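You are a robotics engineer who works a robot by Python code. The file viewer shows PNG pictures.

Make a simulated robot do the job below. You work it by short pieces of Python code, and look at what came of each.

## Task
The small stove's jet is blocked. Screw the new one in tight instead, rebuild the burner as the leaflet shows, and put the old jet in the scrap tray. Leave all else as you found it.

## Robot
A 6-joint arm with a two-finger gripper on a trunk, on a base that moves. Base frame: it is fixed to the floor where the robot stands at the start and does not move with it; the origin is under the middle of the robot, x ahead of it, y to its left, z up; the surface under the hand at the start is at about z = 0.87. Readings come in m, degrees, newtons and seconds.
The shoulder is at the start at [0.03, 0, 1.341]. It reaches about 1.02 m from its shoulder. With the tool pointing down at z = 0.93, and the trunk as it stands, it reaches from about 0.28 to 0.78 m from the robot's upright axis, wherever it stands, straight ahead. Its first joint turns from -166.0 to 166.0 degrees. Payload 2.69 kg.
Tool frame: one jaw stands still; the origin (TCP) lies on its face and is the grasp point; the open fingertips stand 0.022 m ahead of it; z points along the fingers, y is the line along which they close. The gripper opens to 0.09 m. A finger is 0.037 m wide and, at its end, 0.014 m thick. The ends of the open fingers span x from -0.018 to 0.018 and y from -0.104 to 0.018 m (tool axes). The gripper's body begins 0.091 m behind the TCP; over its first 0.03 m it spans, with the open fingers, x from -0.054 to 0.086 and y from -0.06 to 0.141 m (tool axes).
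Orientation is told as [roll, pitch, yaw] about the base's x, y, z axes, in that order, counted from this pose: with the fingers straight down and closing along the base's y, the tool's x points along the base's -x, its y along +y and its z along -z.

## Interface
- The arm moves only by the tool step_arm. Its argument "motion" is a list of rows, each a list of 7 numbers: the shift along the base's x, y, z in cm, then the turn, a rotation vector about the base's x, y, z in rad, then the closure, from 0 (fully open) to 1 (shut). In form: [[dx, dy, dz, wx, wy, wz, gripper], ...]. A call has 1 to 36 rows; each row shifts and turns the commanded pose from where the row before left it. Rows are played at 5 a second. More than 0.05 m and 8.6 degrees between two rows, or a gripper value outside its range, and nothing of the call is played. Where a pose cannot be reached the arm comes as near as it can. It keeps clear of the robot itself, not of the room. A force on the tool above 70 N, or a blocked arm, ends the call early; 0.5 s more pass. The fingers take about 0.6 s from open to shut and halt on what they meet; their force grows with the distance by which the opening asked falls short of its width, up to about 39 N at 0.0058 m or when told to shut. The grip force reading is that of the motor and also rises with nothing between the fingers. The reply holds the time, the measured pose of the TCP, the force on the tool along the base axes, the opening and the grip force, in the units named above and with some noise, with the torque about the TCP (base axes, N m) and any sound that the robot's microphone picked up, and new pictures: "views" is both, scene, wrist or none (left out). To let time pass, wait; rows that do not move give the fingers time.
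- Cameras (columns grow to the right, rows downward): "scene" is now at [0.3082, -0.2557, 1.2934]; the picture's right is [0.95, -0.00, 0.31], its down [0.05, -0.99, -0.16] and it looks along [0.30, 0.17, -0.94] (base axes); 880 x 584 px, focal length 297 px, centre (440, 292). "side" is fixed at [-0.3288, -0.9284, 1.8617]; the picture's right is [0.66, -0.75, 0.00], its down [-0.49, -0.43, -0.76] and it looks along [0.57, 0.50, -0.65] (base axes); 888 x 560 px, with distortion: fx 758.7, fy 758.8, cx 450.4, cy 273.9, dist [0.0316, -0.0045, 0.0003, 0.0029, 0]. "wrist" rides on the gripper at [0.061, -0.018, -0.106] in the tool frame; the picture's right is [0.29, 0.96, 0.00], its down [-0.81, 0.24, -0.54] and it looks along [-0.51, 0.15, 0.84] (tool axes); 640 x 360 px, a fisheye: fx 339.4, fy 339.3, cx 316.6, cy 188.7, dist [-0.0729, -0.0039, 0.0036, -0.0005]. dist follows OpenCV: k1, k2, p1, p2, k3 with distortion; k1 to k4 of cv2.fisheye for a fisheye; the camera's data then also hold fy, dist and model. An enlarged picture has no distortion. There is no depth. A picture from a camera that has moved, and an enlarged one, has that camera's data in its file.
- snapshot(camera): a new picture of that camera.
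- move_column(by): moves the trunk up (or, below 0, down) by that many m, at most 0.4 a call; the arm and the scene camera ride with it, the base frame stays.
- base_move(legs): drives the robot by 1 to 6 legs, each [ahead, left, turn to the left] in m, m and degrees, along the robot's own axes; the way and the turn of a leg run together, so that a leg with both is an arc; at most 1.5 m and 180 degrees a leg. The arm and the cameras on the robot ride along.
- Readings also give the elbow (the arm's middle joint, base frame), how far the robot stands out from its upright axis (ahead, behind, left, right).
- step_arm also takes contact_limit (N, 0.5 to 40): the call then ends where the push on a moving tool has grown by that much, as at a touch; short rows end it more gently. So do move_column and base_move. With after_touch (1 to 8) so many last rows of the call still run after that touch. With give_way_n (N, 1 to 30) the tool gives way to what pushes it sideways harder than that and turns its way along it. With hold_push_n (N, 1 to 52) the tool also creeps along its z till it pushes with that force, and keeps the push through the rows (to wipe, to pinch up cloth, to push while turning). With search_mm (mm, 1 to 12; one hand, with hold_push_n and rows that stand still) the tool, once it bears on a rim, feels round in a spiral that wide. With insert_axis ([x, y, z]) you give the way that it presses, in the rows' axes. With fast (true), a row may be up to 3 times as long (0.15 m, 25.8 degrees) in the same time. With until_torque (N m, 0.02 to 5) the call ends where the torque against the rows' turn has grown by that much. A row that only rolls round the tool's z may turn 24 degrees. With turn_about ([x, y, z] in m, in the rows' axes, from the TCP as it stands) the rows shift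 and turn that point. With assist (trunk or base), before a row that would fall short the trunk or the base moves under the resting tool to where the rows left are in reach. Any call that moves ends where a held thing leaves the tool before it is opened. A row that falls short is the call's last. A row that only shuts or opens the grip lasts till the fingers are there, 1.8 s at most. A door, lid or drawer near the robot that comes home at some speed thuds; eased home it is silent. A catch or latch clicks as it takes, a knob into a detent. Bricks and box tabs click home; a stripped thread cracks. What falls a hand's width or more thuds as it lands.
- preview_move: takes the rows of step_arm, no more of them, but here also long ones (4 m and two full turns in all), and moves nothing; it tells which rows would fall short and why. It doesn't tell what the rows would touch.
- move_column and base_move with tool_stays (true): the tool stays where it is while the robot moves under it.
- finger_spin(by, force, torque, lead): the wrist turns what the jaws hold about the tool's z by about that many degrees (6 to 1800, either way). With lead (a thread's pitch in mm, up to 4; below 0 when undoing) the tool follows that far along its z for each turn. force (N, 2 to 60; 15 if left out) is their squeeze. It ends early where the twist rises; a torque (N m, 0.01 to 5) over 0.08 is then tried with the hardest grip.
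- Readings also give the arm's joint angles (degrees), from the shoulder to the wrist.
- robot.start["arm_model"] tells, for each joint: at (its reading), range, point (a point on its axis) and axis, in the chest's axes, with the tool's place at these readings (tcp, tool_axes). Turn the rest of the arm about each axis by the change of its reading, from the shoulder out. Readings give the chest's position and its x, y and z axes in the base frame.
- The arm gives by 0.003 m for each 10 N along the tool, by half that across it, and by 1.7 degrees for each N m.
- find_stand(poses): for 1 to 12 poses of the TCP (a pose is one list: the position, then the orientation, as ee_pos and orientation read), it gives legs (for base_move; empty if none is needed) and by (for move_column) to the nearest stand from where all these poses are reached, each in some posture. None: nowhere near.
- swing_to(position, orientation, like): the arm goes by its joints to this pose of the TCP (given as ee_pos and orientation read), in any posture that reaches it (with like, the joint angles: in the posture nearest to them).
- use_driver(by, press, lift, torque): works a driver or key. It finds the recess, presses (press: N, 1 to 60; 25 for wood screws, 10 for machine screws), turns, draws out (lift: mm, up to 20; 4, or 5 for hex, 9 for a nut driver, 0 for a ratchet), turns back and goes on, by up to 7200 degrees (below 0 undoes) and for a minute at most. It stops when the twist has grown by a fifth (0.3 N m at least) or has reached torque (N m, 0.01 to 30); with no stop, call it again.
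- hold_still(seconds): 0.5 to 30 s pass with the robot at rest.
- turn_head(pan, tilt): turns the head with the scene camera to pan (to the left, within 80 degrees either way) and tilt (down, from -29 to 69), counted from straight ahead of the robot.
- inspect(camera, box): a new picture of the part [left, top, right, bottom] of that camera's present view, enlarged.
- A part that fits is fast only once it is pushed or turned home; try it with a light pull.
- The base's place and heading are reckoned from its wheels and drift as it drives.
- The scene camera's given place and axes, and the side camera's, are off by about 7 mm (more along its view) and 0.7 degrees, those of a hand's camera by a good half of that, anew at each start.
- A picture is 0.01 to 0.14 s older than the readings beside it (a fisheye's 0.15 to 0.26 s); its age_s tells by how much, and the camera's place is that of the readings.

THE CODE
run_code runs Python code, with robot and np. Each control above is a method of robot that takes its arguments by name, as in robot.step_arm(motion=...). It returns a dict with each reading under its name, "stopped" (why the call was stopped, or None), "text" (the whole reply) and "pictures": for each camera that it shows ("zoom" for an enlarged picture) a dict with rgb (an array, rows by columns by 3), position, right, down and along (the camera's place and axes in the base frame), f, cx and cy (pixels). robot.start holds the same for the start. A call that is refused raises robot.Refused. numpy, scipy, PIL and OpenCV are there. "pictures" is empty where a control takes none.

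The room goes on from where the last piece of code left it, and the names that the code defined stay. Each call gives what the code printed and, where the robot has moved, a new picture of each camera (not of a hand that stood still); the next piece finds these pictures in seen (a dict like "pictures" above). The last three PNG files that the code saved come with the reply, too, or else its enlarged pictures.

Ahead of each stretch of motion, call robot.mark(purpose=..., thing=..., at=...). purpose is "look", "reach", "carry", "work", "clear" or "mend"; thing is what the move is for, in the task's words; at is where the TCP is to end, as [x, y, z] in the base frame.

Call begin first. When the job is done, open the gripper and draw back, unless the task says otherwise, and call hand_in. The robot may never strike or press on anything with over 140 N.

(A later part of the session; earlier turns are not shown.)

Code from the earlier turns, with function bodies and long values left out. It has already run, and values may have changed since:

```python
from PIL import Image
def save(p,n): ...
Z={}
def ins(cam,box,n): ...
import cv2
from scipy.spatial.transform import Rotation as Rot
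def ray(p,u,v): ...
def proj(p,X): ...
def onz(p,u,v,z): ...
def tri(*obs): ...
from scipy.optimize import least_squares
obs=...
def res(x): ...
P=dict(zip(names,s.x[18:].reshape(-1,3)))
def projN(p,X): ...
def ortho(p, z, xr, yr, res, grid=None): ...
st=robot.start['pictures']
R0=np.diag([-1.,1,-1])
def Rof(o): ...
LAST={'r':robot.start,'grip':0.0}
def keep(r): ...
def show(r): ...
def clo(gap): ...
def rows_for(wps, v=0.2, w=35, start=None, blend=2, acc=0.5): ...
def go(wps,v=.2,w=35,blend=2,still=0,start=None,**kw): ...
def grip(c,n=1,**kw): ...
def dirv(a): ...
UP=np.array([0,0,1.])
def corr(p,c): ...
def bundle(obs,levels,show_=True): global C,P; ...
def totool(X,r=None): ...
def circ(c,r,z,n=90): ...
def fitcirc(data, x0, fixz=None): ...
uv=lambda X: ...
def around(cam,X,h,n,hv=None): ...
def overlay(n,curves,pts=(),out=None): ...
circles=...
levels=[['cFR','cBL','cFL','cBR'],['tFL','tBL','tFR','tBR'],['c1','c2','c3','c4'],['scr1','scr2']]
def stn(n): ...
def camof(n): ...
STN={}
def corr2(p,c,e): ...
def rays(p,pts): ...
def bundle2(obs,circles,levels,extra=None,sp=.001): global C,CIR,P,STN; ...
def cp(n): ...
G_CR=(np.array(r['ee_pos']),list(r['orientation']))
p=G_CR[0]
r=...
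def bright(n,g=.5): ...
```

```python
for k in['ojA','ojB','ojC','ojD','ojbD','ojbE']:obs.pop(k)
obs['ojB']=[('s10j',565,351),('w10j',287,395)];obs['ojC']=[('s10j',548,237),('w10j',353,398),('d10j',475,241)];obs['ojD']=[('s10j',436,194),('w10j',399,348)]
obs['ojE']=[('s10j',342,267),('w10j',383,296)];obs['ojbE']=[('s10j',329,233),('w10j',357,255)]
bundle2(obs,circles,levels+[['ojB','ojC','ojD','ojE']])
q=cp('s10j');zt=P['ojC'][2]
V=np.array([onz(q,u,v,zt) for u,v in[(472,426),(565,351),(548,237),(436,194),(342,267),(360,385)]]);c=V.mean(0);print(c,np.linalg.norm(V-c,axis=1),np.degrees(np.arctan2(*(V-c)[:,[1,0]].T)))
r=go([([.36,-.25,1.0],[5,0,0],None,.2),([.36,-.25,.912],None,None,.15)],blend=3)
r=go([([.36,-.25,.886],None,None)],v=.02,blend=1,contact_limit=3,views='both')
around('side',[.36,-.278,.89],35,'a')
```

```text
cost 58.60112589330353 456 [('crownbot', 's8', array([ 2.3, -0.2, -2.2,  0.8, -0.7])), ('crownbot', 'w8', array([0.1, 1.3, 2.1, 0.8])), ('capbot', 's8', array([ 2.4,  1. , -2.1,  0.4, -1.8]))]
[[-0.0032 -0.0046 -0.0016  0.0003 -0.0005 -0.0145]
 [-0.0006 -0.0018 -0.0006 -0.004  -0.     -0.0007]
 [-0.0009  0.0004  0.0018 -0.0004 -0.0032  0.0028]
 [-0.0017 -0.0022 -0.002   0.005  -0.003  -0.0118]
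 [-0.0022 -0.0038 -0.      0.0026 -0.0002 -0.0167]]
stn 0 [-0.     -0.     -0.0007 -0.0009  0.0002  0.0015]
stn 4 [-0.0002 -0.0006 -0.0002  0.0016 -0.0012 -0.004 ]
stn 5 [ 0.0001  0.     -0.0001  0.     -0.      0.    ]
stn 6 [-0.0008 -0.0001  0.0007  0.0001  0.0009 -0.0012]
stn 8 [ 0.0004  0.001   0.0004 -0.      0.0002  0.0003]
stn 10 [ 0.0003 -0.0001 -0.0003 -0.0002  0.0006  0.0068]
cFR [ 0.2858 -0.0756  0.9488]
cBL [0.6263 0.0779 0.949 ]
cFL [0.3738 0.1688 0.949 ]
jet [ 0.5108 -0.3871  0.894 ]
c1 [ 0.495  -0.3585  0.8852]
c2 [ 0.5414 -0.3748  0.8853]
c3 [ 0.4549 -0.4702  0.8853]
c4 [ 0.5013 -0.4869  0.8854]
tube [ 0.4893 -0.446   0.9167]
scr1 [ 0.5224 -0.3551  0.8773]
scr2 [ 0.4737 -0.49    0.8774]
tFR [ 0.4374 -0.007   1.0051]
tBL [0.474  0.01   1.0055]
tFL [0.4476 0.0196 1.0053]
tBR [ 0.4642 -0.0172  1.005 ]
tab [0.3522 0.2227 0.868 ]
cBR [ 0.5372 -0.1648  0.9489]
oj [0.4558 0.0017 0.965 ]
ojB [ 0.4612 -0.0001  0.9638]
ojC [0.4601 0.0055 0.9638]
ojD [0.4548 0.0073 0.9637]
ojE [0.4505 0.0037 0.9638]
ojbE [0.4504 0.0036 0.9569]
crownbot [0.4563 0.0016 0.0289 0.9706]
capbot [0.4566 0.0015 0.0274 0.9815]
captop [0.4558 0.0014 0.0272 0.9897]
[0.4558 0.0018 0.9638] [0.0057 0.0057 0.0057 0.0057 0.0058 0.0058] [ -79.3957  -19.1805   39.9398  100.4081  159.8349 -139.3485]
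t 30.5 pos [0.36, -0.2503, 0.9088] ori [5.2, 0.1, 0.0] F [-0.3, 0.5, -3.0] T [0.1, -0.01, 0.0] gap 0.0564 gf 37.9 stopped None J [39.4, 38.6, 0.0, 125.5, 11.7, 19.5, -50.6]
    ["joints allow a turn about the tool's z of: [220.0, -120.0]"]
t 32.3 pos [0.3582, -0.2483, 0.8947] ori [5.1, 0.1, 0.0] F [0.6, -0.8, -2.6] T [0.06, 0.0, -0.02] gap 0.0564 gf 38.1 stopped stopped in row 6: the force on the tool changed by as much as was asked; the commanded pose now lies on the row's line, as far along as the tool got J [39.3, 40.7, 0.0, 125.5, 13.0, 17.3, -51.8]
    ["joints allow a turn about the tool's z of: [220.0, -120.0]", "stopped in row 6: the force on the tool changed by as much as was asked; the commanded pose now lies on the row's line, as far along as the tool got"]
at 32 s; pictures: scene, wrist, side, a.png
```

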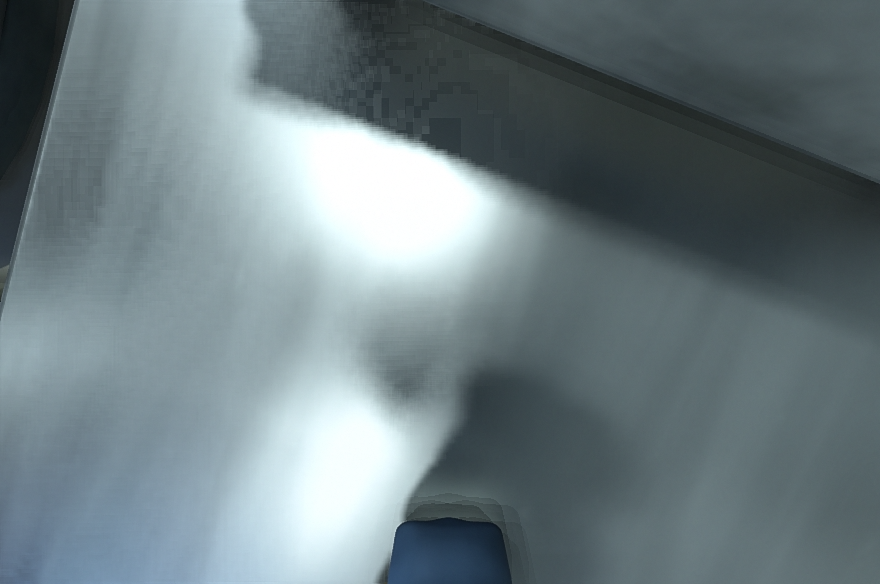

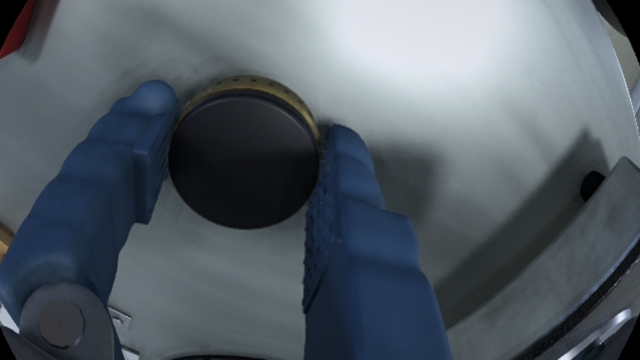

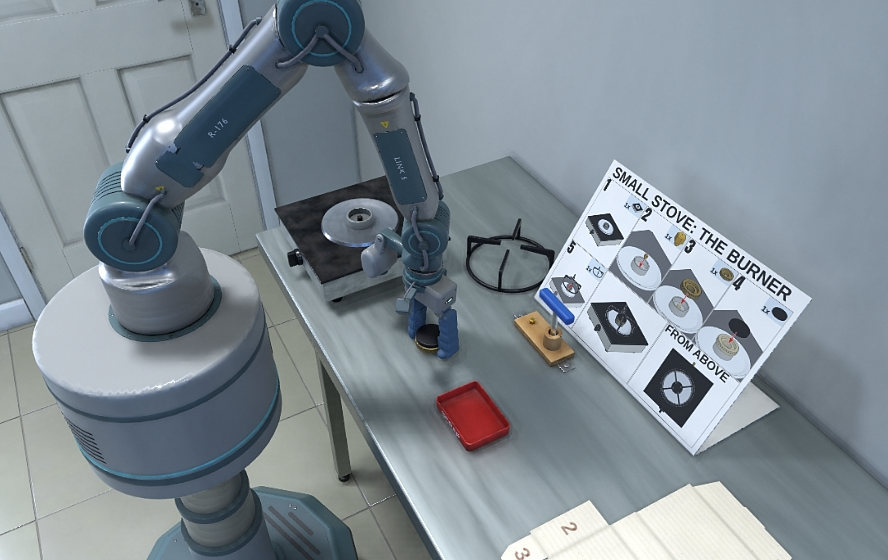

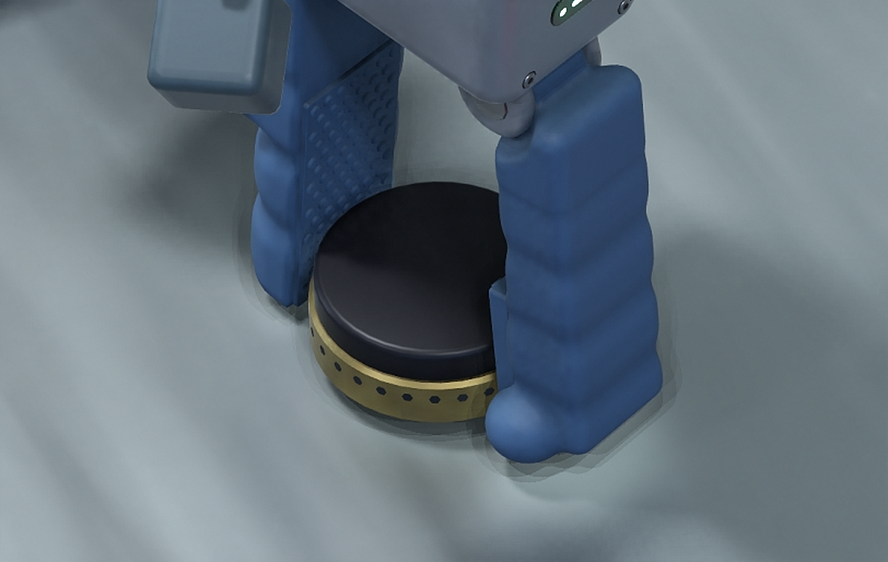

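```python
p=np.array(r['ee_pos'])
robot.mark(purpose='clear',thing='burner crown with its cap',at=(p+.06*UP).tolist())
r=robot.step_arm(motion=[[0,0,-.08,0,0,0,LAST['grip']],[0,0,0,0,0,0,clo(.07)],[0,0,0,0,0,0,clo(.07)]],views='both');LAST['grip']=clo(.07);keep(r);show(r)
P_CR=(np.array(r['ee_pos']),list(r['orientation']))
def box(c,ang,L,W,H,n=30):
    a=dirv(ang);b=dirv(ang+90);E=[]
    t=np.linspace(-.5,.5,n)[:,None]
    for s in(-.5,.5):
        for q in(-.5,.5):
            E+=[c+t*L*a+s*W*b+q*H*UP,c+s*L*a+t[::4]*W*b+q*H*UP,c+s*L*a+q*W*b+t[::4]*H*UP]
    return E
HC=np.array([.4893,-.446,.977])
cur=box(HC,70.3,.09,.018,.018)+[np.array([[.4893,-.446,z] for z in np.arange(.88,.98,.002)])]
for n in['s_hold','w_hold','d_hold']:overlay(n,cur,out='o'+n)
```

```text
t 33.2 pos [0.3591, -0.2493, 0.8938] ori [5.2, 0.2, 0.0] F [0.2, 0.4, -1.1] T [-0.01, 0.02, 0.0] gap 0.0701 gf 0.0 stopped None J [39.3, 40.9, 0.0, 125.5, 13.1, 17.3, -51.9]
    ['mean force: [-0.02, 0.18, 0.18]', "joints allow a turn about the tool's z of: [220.0, -120.0]"]
at 33 s; pictures: scene, wrist, side, os_hold.png, ow_hold.png, od_hold.png
```

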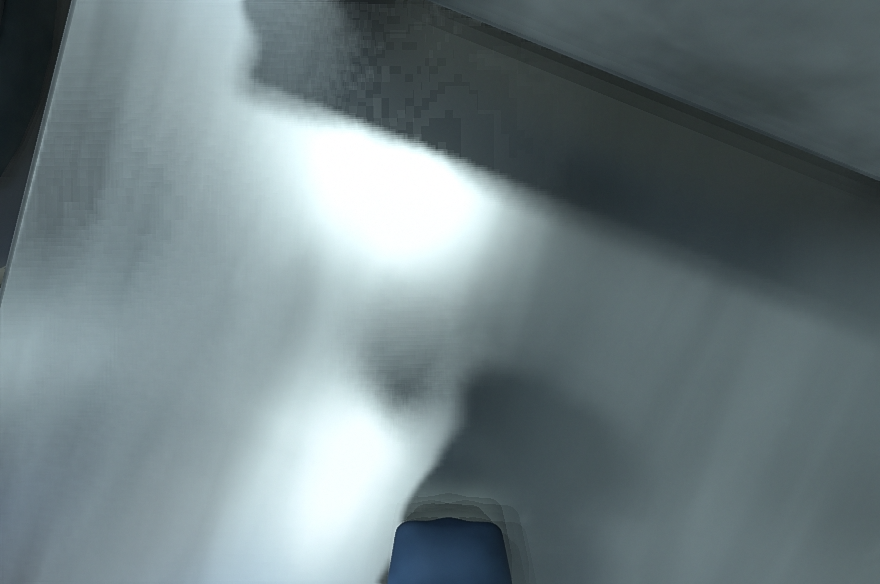

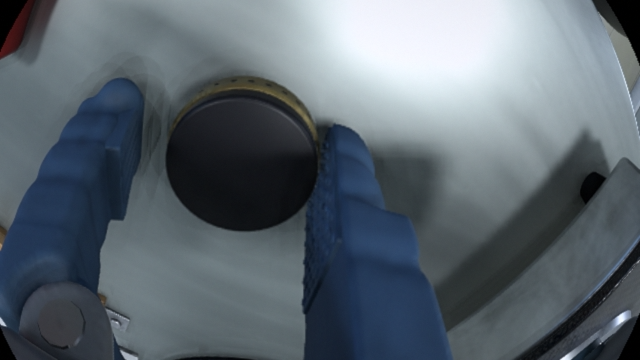

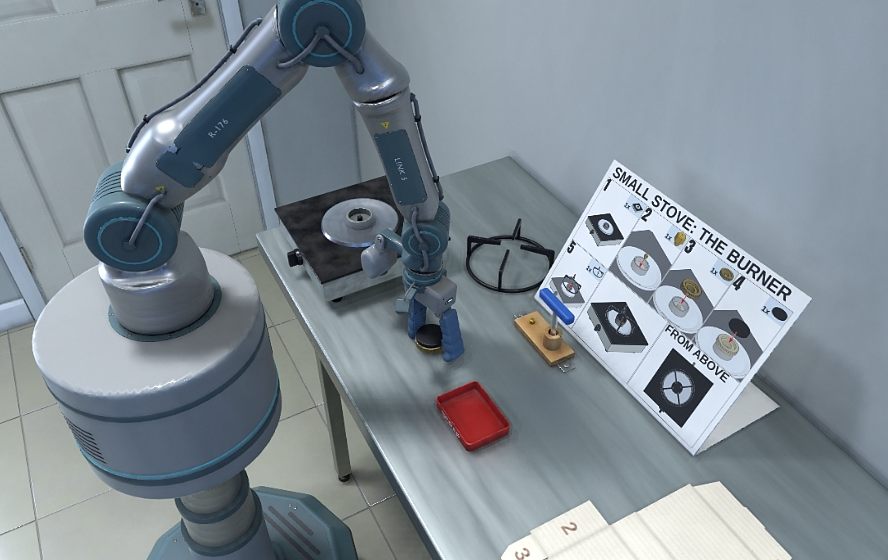

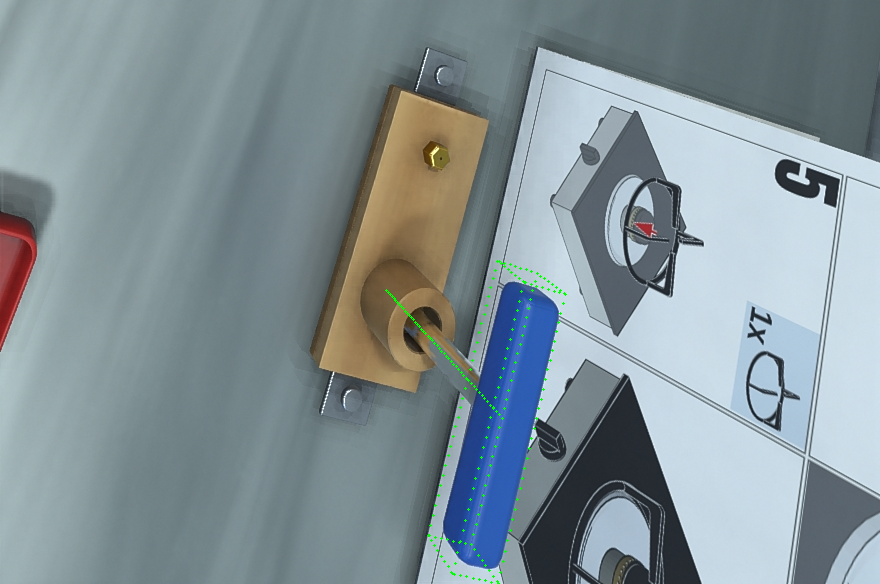

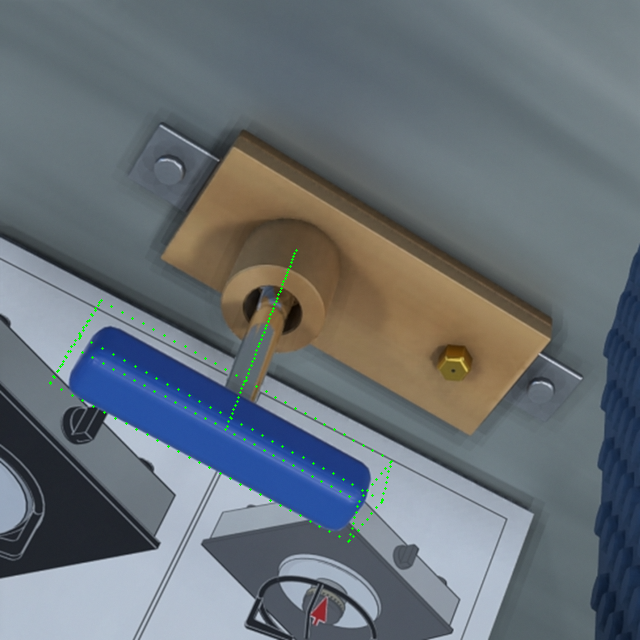

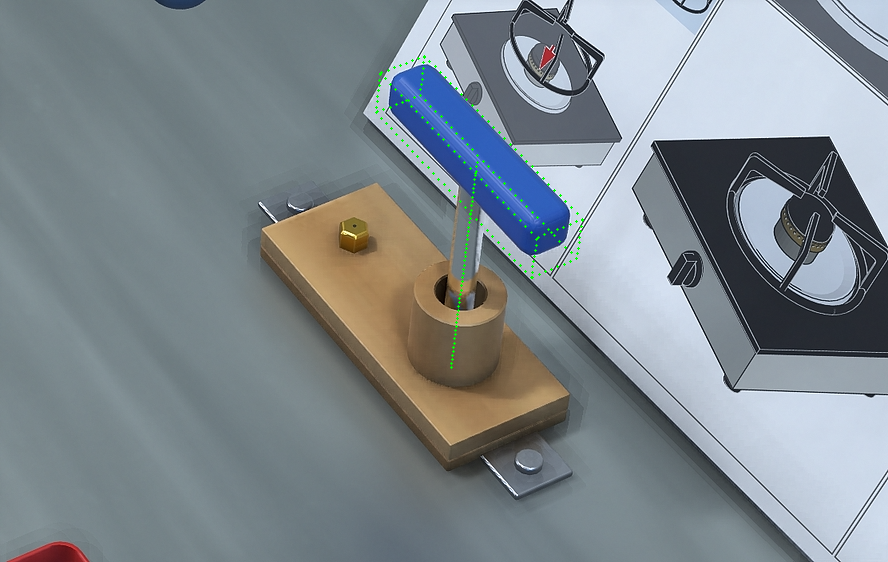

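```python
Z['w11']=seen['wrist']
p=P_CR[0];HC=np.array([.4893,-.446,.980])
pre=HC+.013*dirv(160.3);pre[2]=1.035
robot.mark(purpose='reach',thing='socket key',at=pre.tolist())
r=go([(p+[0,.003,.008],None,None,.05),(p+[0,.003,.045],None,None,.15),([.39,-.30,1.02],[0,0,28],clo(.05)),(pre+[-.005,.01,.012],[0,0,70.3],clo(.034)),(pre,None,None,.1)],v=.22,w=40,blend=3,still=1,views='both')
around('scene',[.495,-.43,.935],150,'s12');around('wrist',[.4893,-.446,.97],140,'w12')
```

```text
t 36.6 pos [0.4778, -0.4417, 1.0339] ori [0.1, -0.2, 70.6] F [0.5, 0.6, -0.9] T [-0.01, 0.02, -0.02] gap 0.034 gf 0.0 stopped None J [44.7, 43.3, 0.0, 84.9, 0.2, 51.9, -115.4]
    ["joints allow a turn about the tool's z of: [280.0, -50.0]"]
at 37 s; pictures: scene, wrist, side, s12.png, w12.png
```

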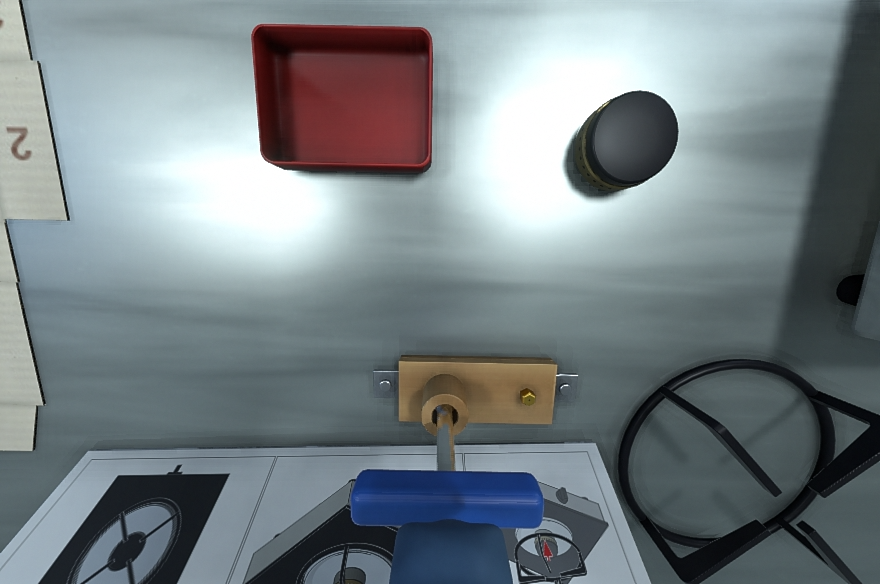

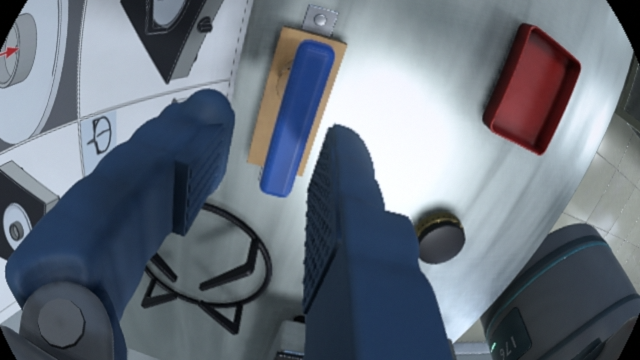

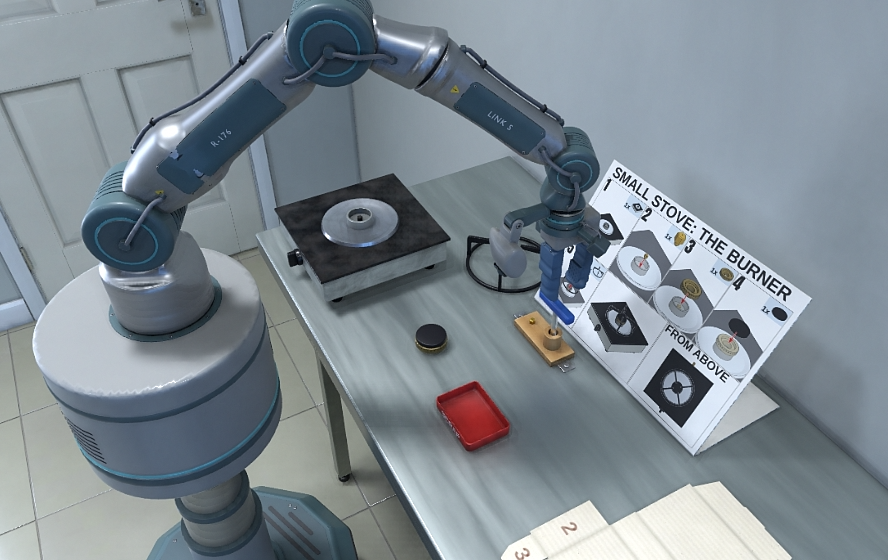

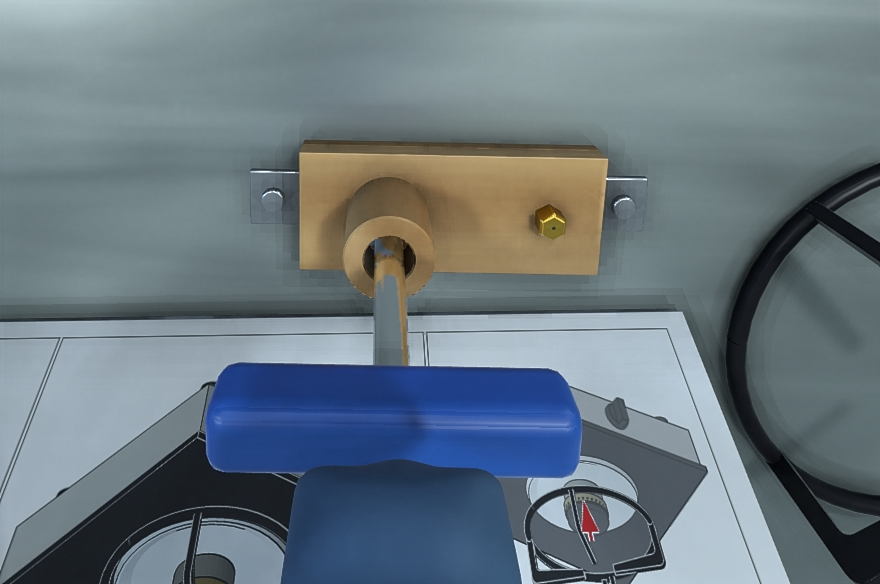

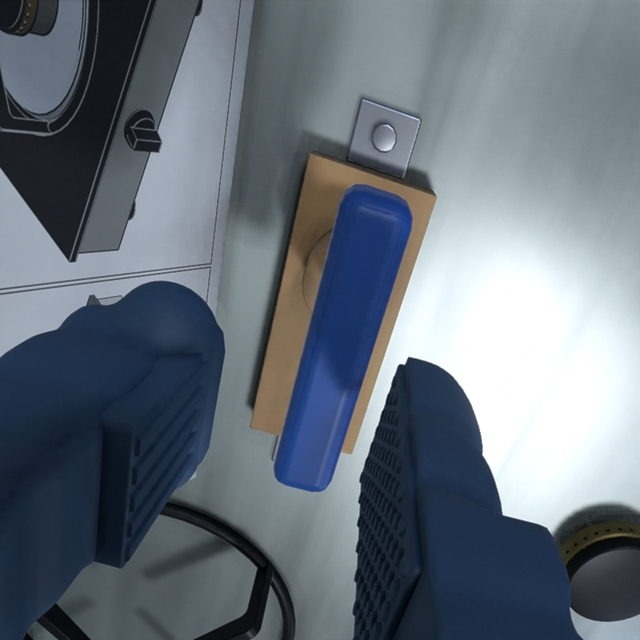

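```python
ins('scene',[500,372,560,422],'s12j');ins('scene',[365,345,590,445],'s12h')
obs['c1']+=[('s12',608,159),('w12',351,454)];obs['c2']+=[('s12',598,275),('w12',250,428)];obs['c3']+=[('s12',300,153),('w12',436,196)];obs['c4']+=[('s12',300,269),('w12',309,153)]
obs['scr1']+=[('s12',625,209)];obs['scr2']+=[('s12',272,201),('w12',384,138)];obs['tube']+=[('s12',389,259)];obs['jet']+=[('s12',552.5,228.5)]
bundle2(obs,circles,levels+[['ojB','ojC','ojD','ojE']])
def bluemask(im):
    h=cv2.cvtColor(im,cv2.COLOR_RGB2HSV).astype(int)
    return (h[...,0]>=108)&(h[...,0]<=120)&(h[...,1]>110)&(h[...,2]>50)
def contour(n,seed):
    m=bluemask(Z[n]['rgb']).astype(np.uint8);m=cv2.morphologyEx(m,cv2.MORPH_CLOSE,np.ones((5,5)));m=cv2.morphologyEx(m,cv2.MORPH_OPEN,np.ones((5,5)))
    k,L=cv2.connectedComponents(m);m=(L==L[seed[1],seed[0]]).astype(np.uint8)
    c=max(cv2.findContours(m,cv2.RETR_EXTERNAL,cv2.CHAIN_APPROX_NONE)[0],key=len)[:,0];return c[::max(1,len(c)//60)].astype(float)
def sdf_box(Y,hs,rr):
    q=np.abs(Y)-(hs-rr);return np.linalg.norm(np.maximum(q,0),axis=-1)+np.minimum(q.max(-1),0)-rr
def raysW(q,pts): return rays(q,pts)@np.stack([q['right'],q['down'],q['along']],1).T
HD={n:contour(n,s) for n,s in[('s12',(300,400)),('w12',(355,290)),('s_hold',(500,420)),('w_hold',(220,430)),('d_hold',(480,160)),('s3_hold',(510,415))]}
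RW={n:(cp(n)['position'],raysW(cp(n),c)) for n,c in HD.items()}
def hres(x):
    R=Rot.from_euler('xyz',x[3:6],degrees=True).as_matrix();out=[]
    for n,(o,D) in RW.items():
        t0=(x[:3]-o)@D.T;T=t0[:,None]+np.linspace(-.05,.05,400)[None]
        Y=(o+D[:,None]*T[...,None]-x[:3])@R;out+=list(sdf_box(Y,x[6:9],x[9]).min(1)*(1000 if '12' in n else 500))
    return out
s=least_squares(hres,[*HC,0,0,70.3,.042,.008,.008,.004],loss='cauchy',f_scale=.3,x_scale=[.001]*3+[1]*3+[.001]*4)
print(s.x,np.median(np.abs(s.fun)));HF=s.x.copy()
```

```text
cost 64.32325453186988 501 [('cFL', 'w10f', np.float64(2.1)), ('crownbot', 's8', array([ 2.3, -0. , -1.8,  0.7, -0.8])), ('capbot', 's8', array([ 2.4,  1.2, -1.5,  0.3, -1.9]))]
[[-0.0035 -0.005  -0.002   0.0009 -0.0005 -0.0147]
 [-0.0006 -0.0016  0.0006 -0.0035 -0.0005 -0.0011]
 [-0.0008  0.0006  0.002  -0.0005 -0.0022  0.0026]
 [-0.0021 -0.0027 -0.0021  0.0053 -0.0024 -0.0119]
 [-0.0023 -0.0043 -0.0007  0.003  -0.0006 -0.0159]]
stn 0 [-0.     -0.     -0.0005 -0.0011  0.0002  0.0017]
stn 4 [-0.     -0.0006 -0.      0.0015 -0.0013 -0.0025]
stn 5 [ 0.0002 -0.     -0.0001  0.     -0.0001  0.0001]
stn 6 [-0.0006 -0.      0.0009  0.0001  0.0007 -0.0011]
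stn 8 [0.0002 0.0009 0.0005 0.0001 0.0006 0.0017]
stn 10 [ 0.0003 -0.     -0.0002 -0.0001  0.0007  0.0094]
stn 12 [-0.0002 -0.0001 -0.0005  0.0005  0.0003 -0.0019]
cFR [ 0.2856 -0.0753  0.9492]
cBL [0.626  0.0787 0.9493]
cFL [0.3734 0.1692 0.9494]
jet [ 0.5106 -0.3865  0.8947]
c1 [ 0.4948 -0.3579  0.8858]
c2 [ 0.5411 -0.3742  0.8859]
c3 [ 0.4547 -0.4694  0.886 ]
c4 [ 0.5009 -0.4861  0.886 ]
tube [ 0.4891 -0.4452  0.9173]
scr1 [ 0.5221 -0.3545  0.878 ]
scr2 [ 0.4733 -0.4893  0.8781]
tFR [ 0.4372 -0.0065  1.0055]
tBL [0.4738 0.0105 1.0059]
tFL [0.4474 0.0201 1.0057]
tBR [ 0.464  -0.0167  1.0054]
tab [0.3517 0.2229 0.8687]
cBR [ 0.5371 -0.1641  0.9492]
oj [0.4557 0.0023 0.9653]
ojB [0.461  0.0005 0.9641]
ojC [0.46   0.0061 0.9641]
ojD [0.4546 0.0079 0.964 ]
ojE [0.4503 0.0043 0.9641]
ojbE [0.4503 0.0042 0.9572]
crownbot [0.4561 0.0022 0.0287 0.9708]
capbot [0.4564 0.002  0.0272 0.9818]
captop [0.4556 0.0019 0.0272 0.9901]
[ 0.4892 -0.4453  0.9802  1.6978  0.1951 70.0879  0.0417  0.0084  0.0088  0.0046] 0.07988397608806258
at 37 s; pictures: s12j.png, s12h.png
```

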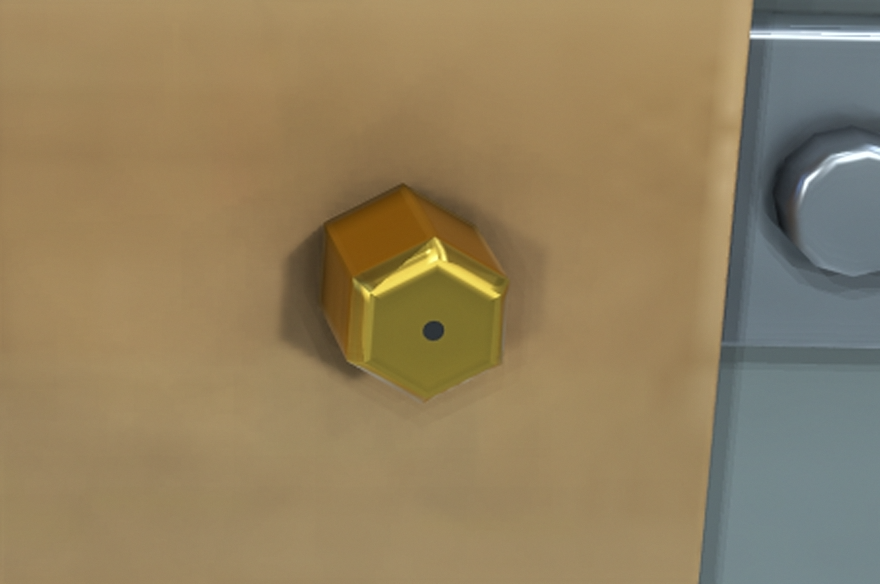

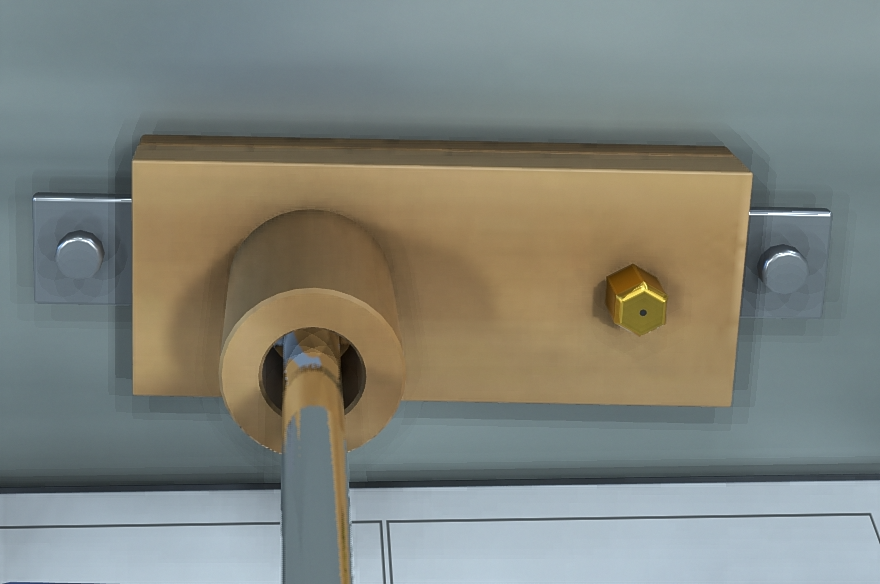

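```python
obs['jet'][-1]=('s12j',433,330)
q=cp('s12j');V=np.array([onz(q,u,v,.8937) for u,v in[(437,237),(509,282),(501,364),(426,402),(347,360),(354,277)]]);c=V.mean(0);print(c,np.linalg.norm(V-c,axis=1),np.degrees(np.arctan2(*(V-c)[:,[1,0]].T)),onz(q,433,330,.8947))
HC=HF[:3]-STN[12][:3]
gp=HC+.0087*dirv(160.2);gp[2]=HC[2]+.0048
robot.mark(purpose='reach',thing='socket key',at=gp.tolist())
r=go([(gp+.004*dirv(160.2)+.012*UP,[0,0,70.2],None,.08),(gp+.002*dirv(160.2)+.002*UP,None,clo(.028),.04),(gp,None,clo(.026),.015)],blend=2)
print(gp,np.array(r['ee_pos'])-gp)
```

```text
[ 0.5107 -0.3862  0.8937] [0.0057 0.0056 0.0056 0.0056 0.0057 0.0057] [ 159.1411   99.4444   38.9316  -17.7314  -80.5479 -140.077 ] [ 0.5108 -0.3862  0.8947]
t 38.1 pos [0.48, -0.4393, 0.9862] ori [-0.1, -0.1, 70.0] F [0.0, -0.4, 0.0] T [0.01, 0.01, -0.01] gap 0.0259 gf 0.0 stopped None J [44.4, 47.1, 0.0, 85.8, 0.2, 46.8, -114.5]
    ["joints allow a turn about the tool's z of: [280.0, -50.0]"]
[ 0.4812 -0.4423  0.9855] [-0.0012  0.003   0.0007]
at 38 s; pictures: scene, wrist, side
```

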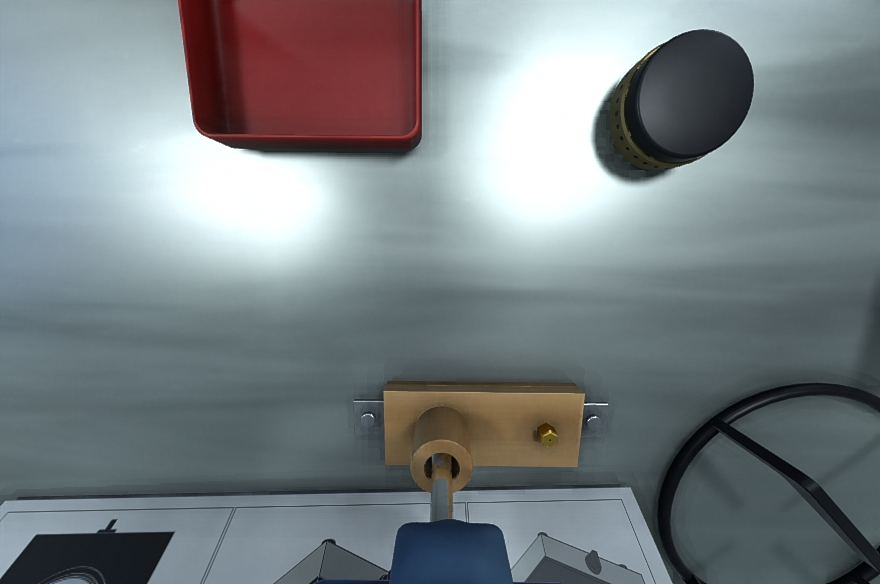

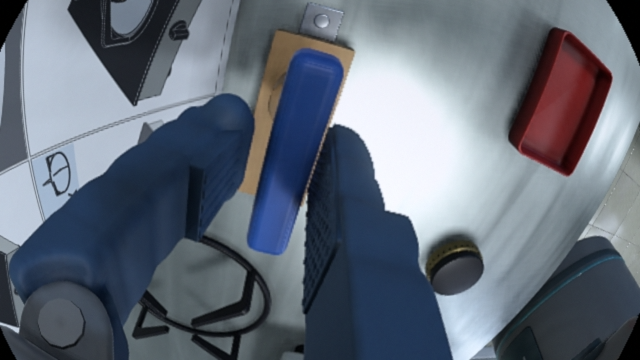

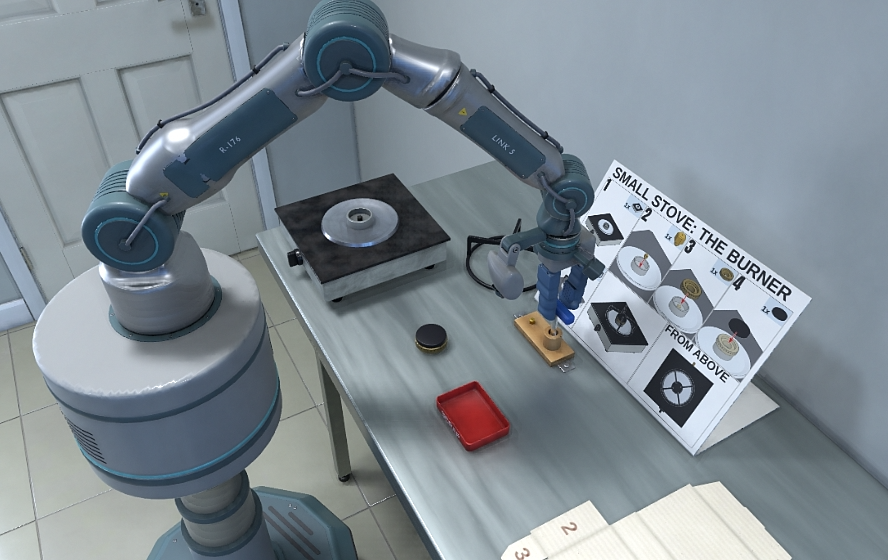

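```python
def axes(p):
    M=np.stack([p['right'],p['down'],p['along']],1);u_,_,vt=np.linalg.svd(M);return u_@vt
# wrist camera in the tool frame, from the start
Rs=Rof(robot.start['orientation']);WM=Rs.T@axes(st['wrist']);WP=Rs.T@(st['wrist']['position']-robot.start['ee_pos'])
print(WM.T,WP)
def pose_of(p):
    R=axes(p)@WM.T;return p['position']-R@WP,Rot.from_matrix(R@R0.T).as_euler('xyz',degrees=True)
print(pose_of(seen['wrist']));s_=robot.snapshot(camera='wrist');print(s_.keys(),pose_of(s_['pictures']['wrist']))
print(pose_of(Z['w12']),pose_of(Z['w10j']),pose_of(Z['w8']),pose_of(Z['w4_cap']),pose_of(Z['w9']))
around('scene',[.495,-.43,.91],100,'s13');around('wrist',[.4893,-.446,.98],140,'w13')
cur=box(HF[:3],70.1,.0834,.0168,.0176)
overlay('w13',cur);overlay('s13',[circ(P['tube'],.0092,P['tube'][2])],[P[k] for k in['c1','c2','c3','c4','jet']])
```

```text
[[ 0.2889  0.9574 -0.0008]
 [-0.8081  0.2434 -0.5364]
 [-0.5133  0.1556  0.844 ]] [ 0.0595 -0.0201 -0.1044]
(array([ 0.4788, -0.442 ,  0.9868]), array([-0.0939, -0.0291, 69.9113]))
dict_keys(['stopped', 'text', 'taken', 'pictures']) (array([ 0.4788, -0.442 ,  0.9868]), array([-0.0939, -0.0291, 69.9113]))
(array([ 0.4755, -0.4444,  1.0343]), array([ 0.1424, -0.1276, 70.55  ])) (array([ 0.438 , -0.0562,  1.0287]), array([ 5.1362, -0.0767, -0.0089])) (array([0.4528, 0.0364, 1.0463]), array([ 4.8066,  0.1884, -0.1233])) (array([ 0.3991, -0.0163,  1.0634]), array([-0.3869,  0.1745, 24.9459])) (array([0.455 , 0.031 , 0.9896]), array([ 4.8901, -0.1386, -0.2186]))
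at 38 s; pictures: w13.png, s13.png
```

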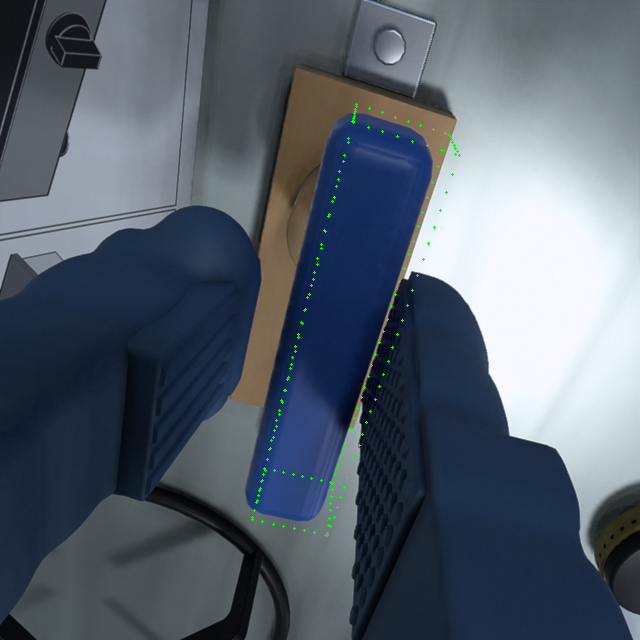

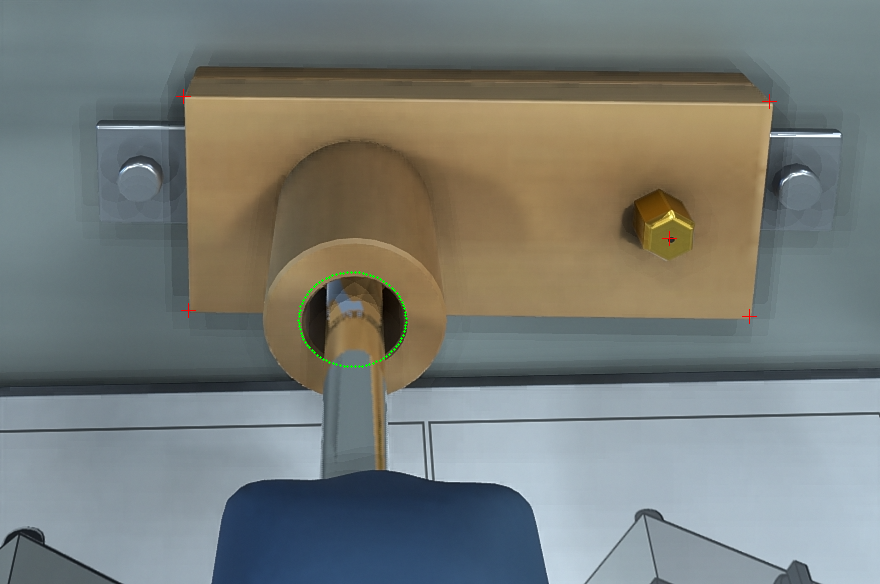

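```python
WP=np.array([.061,-.018,-.106])
def now():
    p=robot.snapshot(camera='wrist')['pictures']['wrist'];a,b=pose_of(p);return a,b
print(now())
overlay('w13',cur,[P[k] for k in['c1','c2','c3','c4','scr2']])
around('side',[.489,-.445,.96],42,'d13');overlay('d13',cur+[np.array([[*P['tube'][:2],z] for z in np.arange(.88,.98,.002)])])
print(proj(cp('w13'),P['c4']),proj(cp('w13'),P['c3']),proj(cp('w13'),P['scr2']))
```

```text
(array([ 0.4813, -0.4413,  0.9852]), array([-0.0939, -0.0291, 69.9113]))
[303.5391  68.9017] [463.8192 120.6947] [398.0545  47.9241]
at 38 s; pictures: w13.png, d13.png
```

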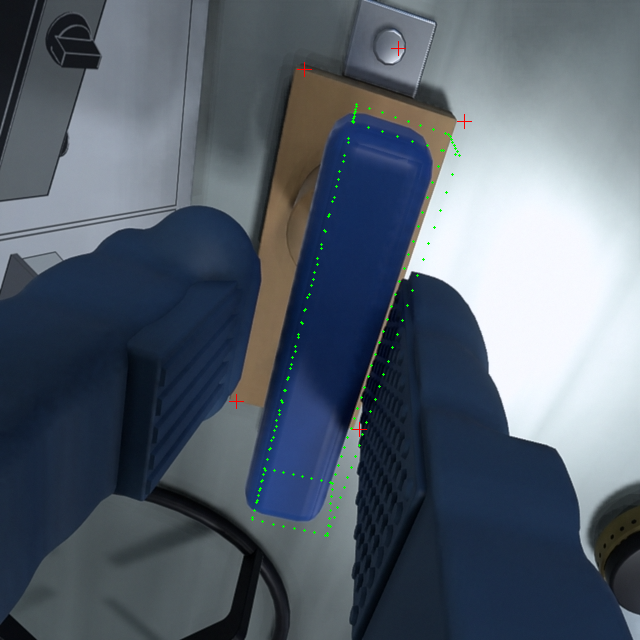

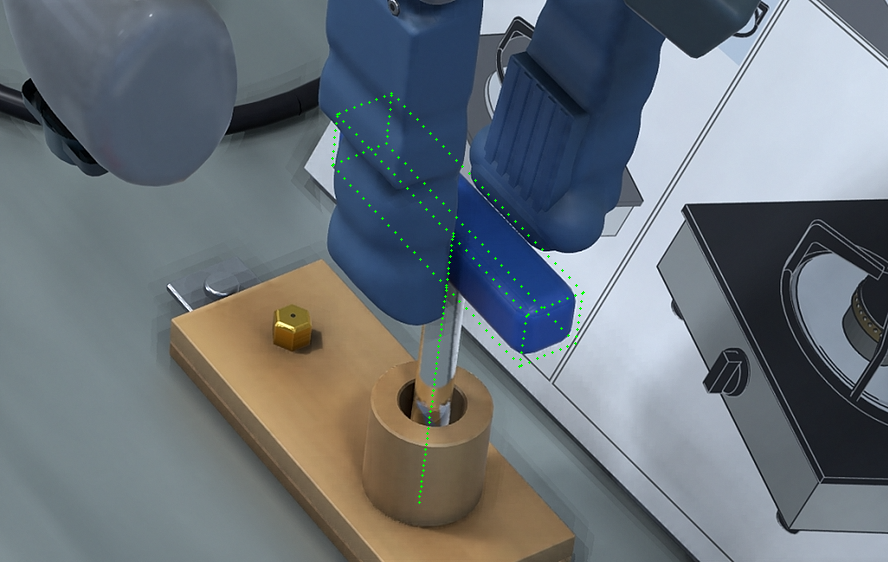

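```python
def rows_for0(*a,**k): pass
_rf=rows_for
def go(wps,v=.2,w=35,blend=2,still=0,start=None,**kw):
    if start is None: start=now()
    rows=_rf(wps,v,w,start,blend)
    rows+=[[0]*6+[rows[-1][6]]]*still
    r=robot.step_arm(motion=rows,**kw);LAST['grip']=rows[-1][6];keep(r);show(r);print('  cam-pose',*now());return r
r=robot.step_arm(motion=[[.02,-.08,0,0,0,0,clo(.02)],[0,0,0,0,0,0,1],[0,0,0,0,0,0,1]],views='both');LAST['grip']=1;keep(r);show(r);G_KEY=now();print(G_KEY)
around('wrist',[.4893,-.446,.98],140,'w14');overlay('w14',cur,[P[k] for k in['c1','c2','c3','c4','scr2']])
around('side',[.489,-.445,.96],42,'d14');overlay('d14',cur+[np.array([[*P['tube'][:2],z] for z in np.arange(.88,.98,.002)])])
around('scene',[.495,-.43,.91],100,'s14')
```

```text
t 39.3 pos [0.4786, -0.4403, 0.9852] ori [-0.3, -0.1, 70.1] F [-0.5, -0.2, 0.0] T [-0.04, 0.04, -0.01] gap 0.0167 gf 38.8 stopped None J [44.5, 47.1, 0.0, 86.0, 0.3, 46.5, -114.7]
    ['mean force: [-0.56, 0.43, 0.47]', "joints allow a turn about the tool's z of: [280.0, -50.0]"]
(array([ 0.4804, -0.4416,  0.9851]), array([-0.3779, -0.1521, 69.9682]))
at 39 s; pictures: scene, wrist, side, w14.png, d14.png, s14.png
```

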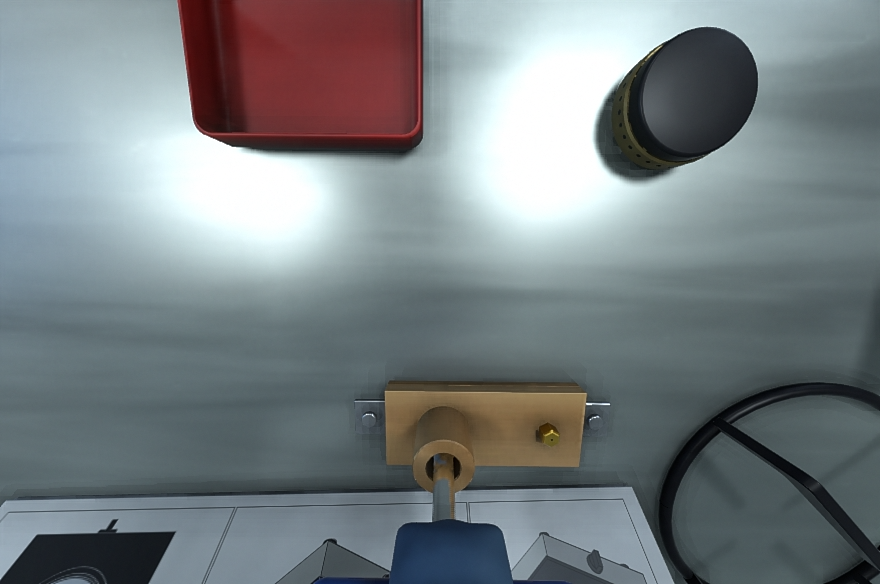

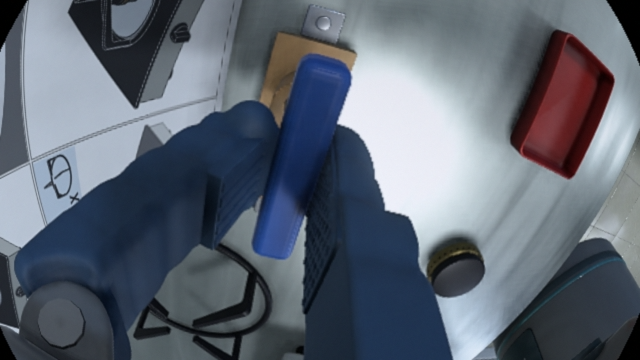

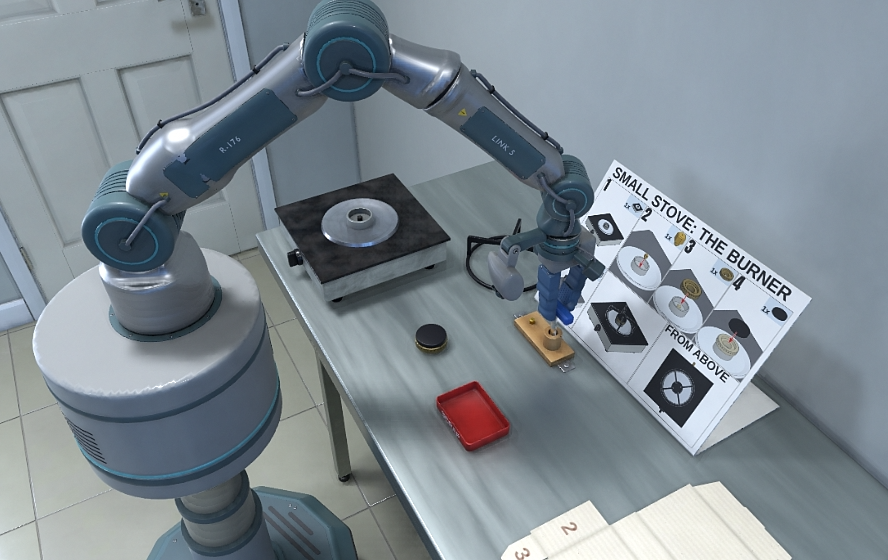

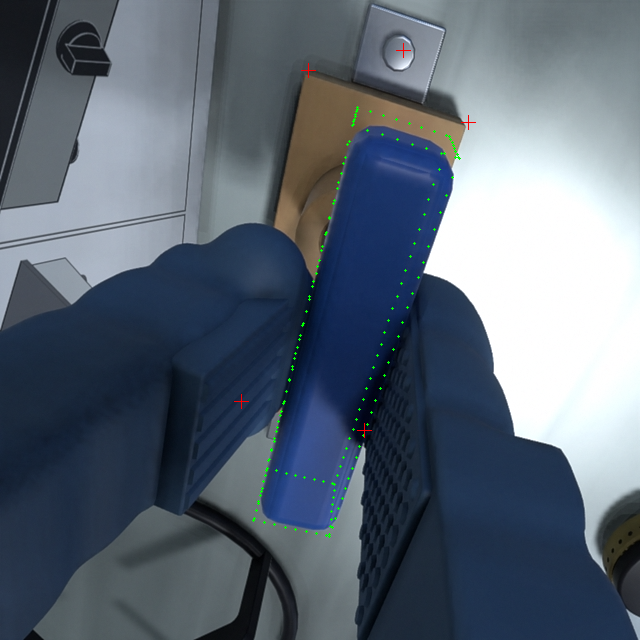

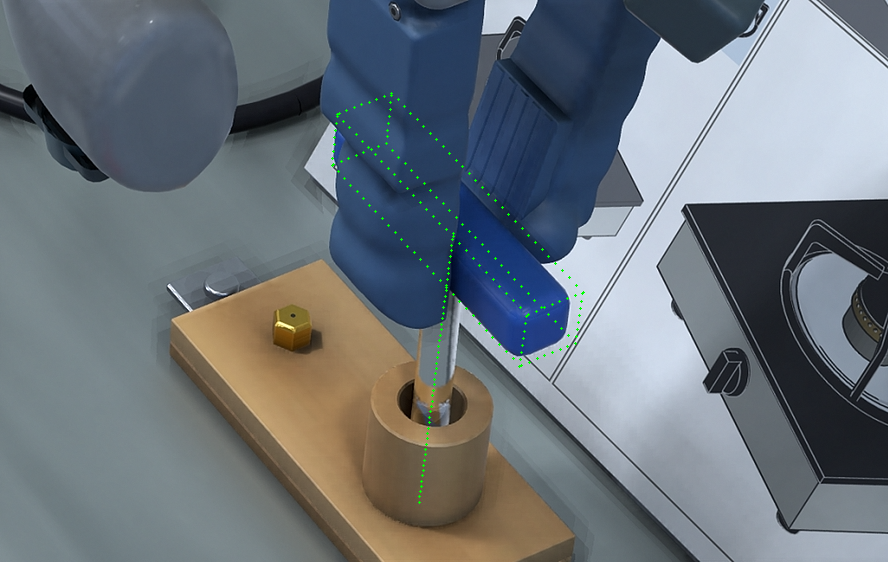

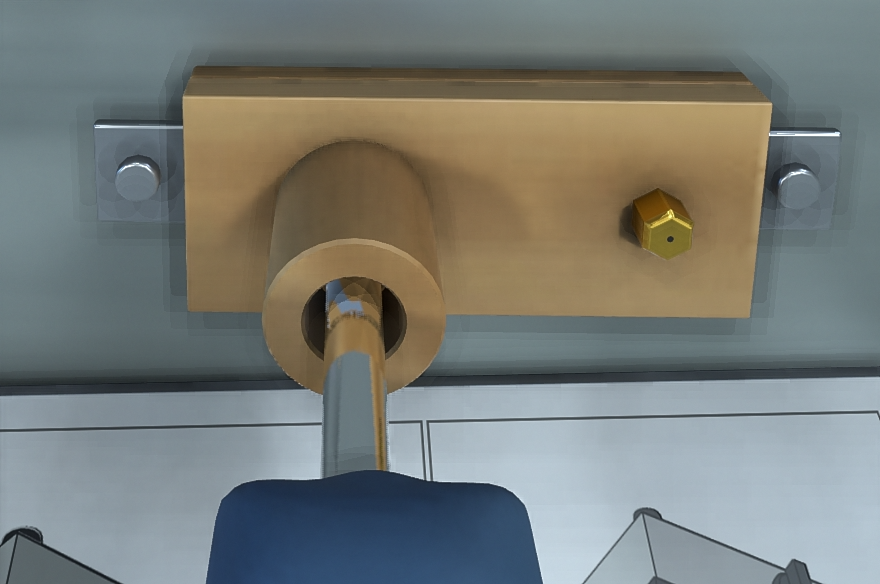

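```python
p=G_KEY[0]
robot.mark(purpose='carry',thing='socket key',at=[.456,.011,1.085])
r=go([(p+.02*UP,[0,0,70],None,.06),(p+.075*UP,None,None,.12)],blend=2,still=2,views='both')
T15=now()
around('side',[.489,-.445,.985],42,'d15');around('scene',[.489,-.445,.975],70,'s15');around('wrist',[.489,-.445,.98],70,'w15')
```

```text
t 40.8 pos [0.4807, -0.4414, 1.0582] ori [0.4, 0.1, 69.9] F [0.1, -0.5, -0.8] T [-0.01, -0.03, 0.03] gap 0.0167 gf 38.5 stopped None J [44.3, 41.5, 0.0, 83.7, -0.3, 54.9, -114.2]
    ['mean force: [0.19, -0.13, -0.54]', "joints allow a turn about the tool's z of: [280.0, -50.0]"]
  cam-pose [ 0.4809 -0.4421  1.0581] [ 0.4269  0.1676 69.9896]
at 41 s; pictures: scene, wrist, side, d15.png, s15.png, w15.png
```

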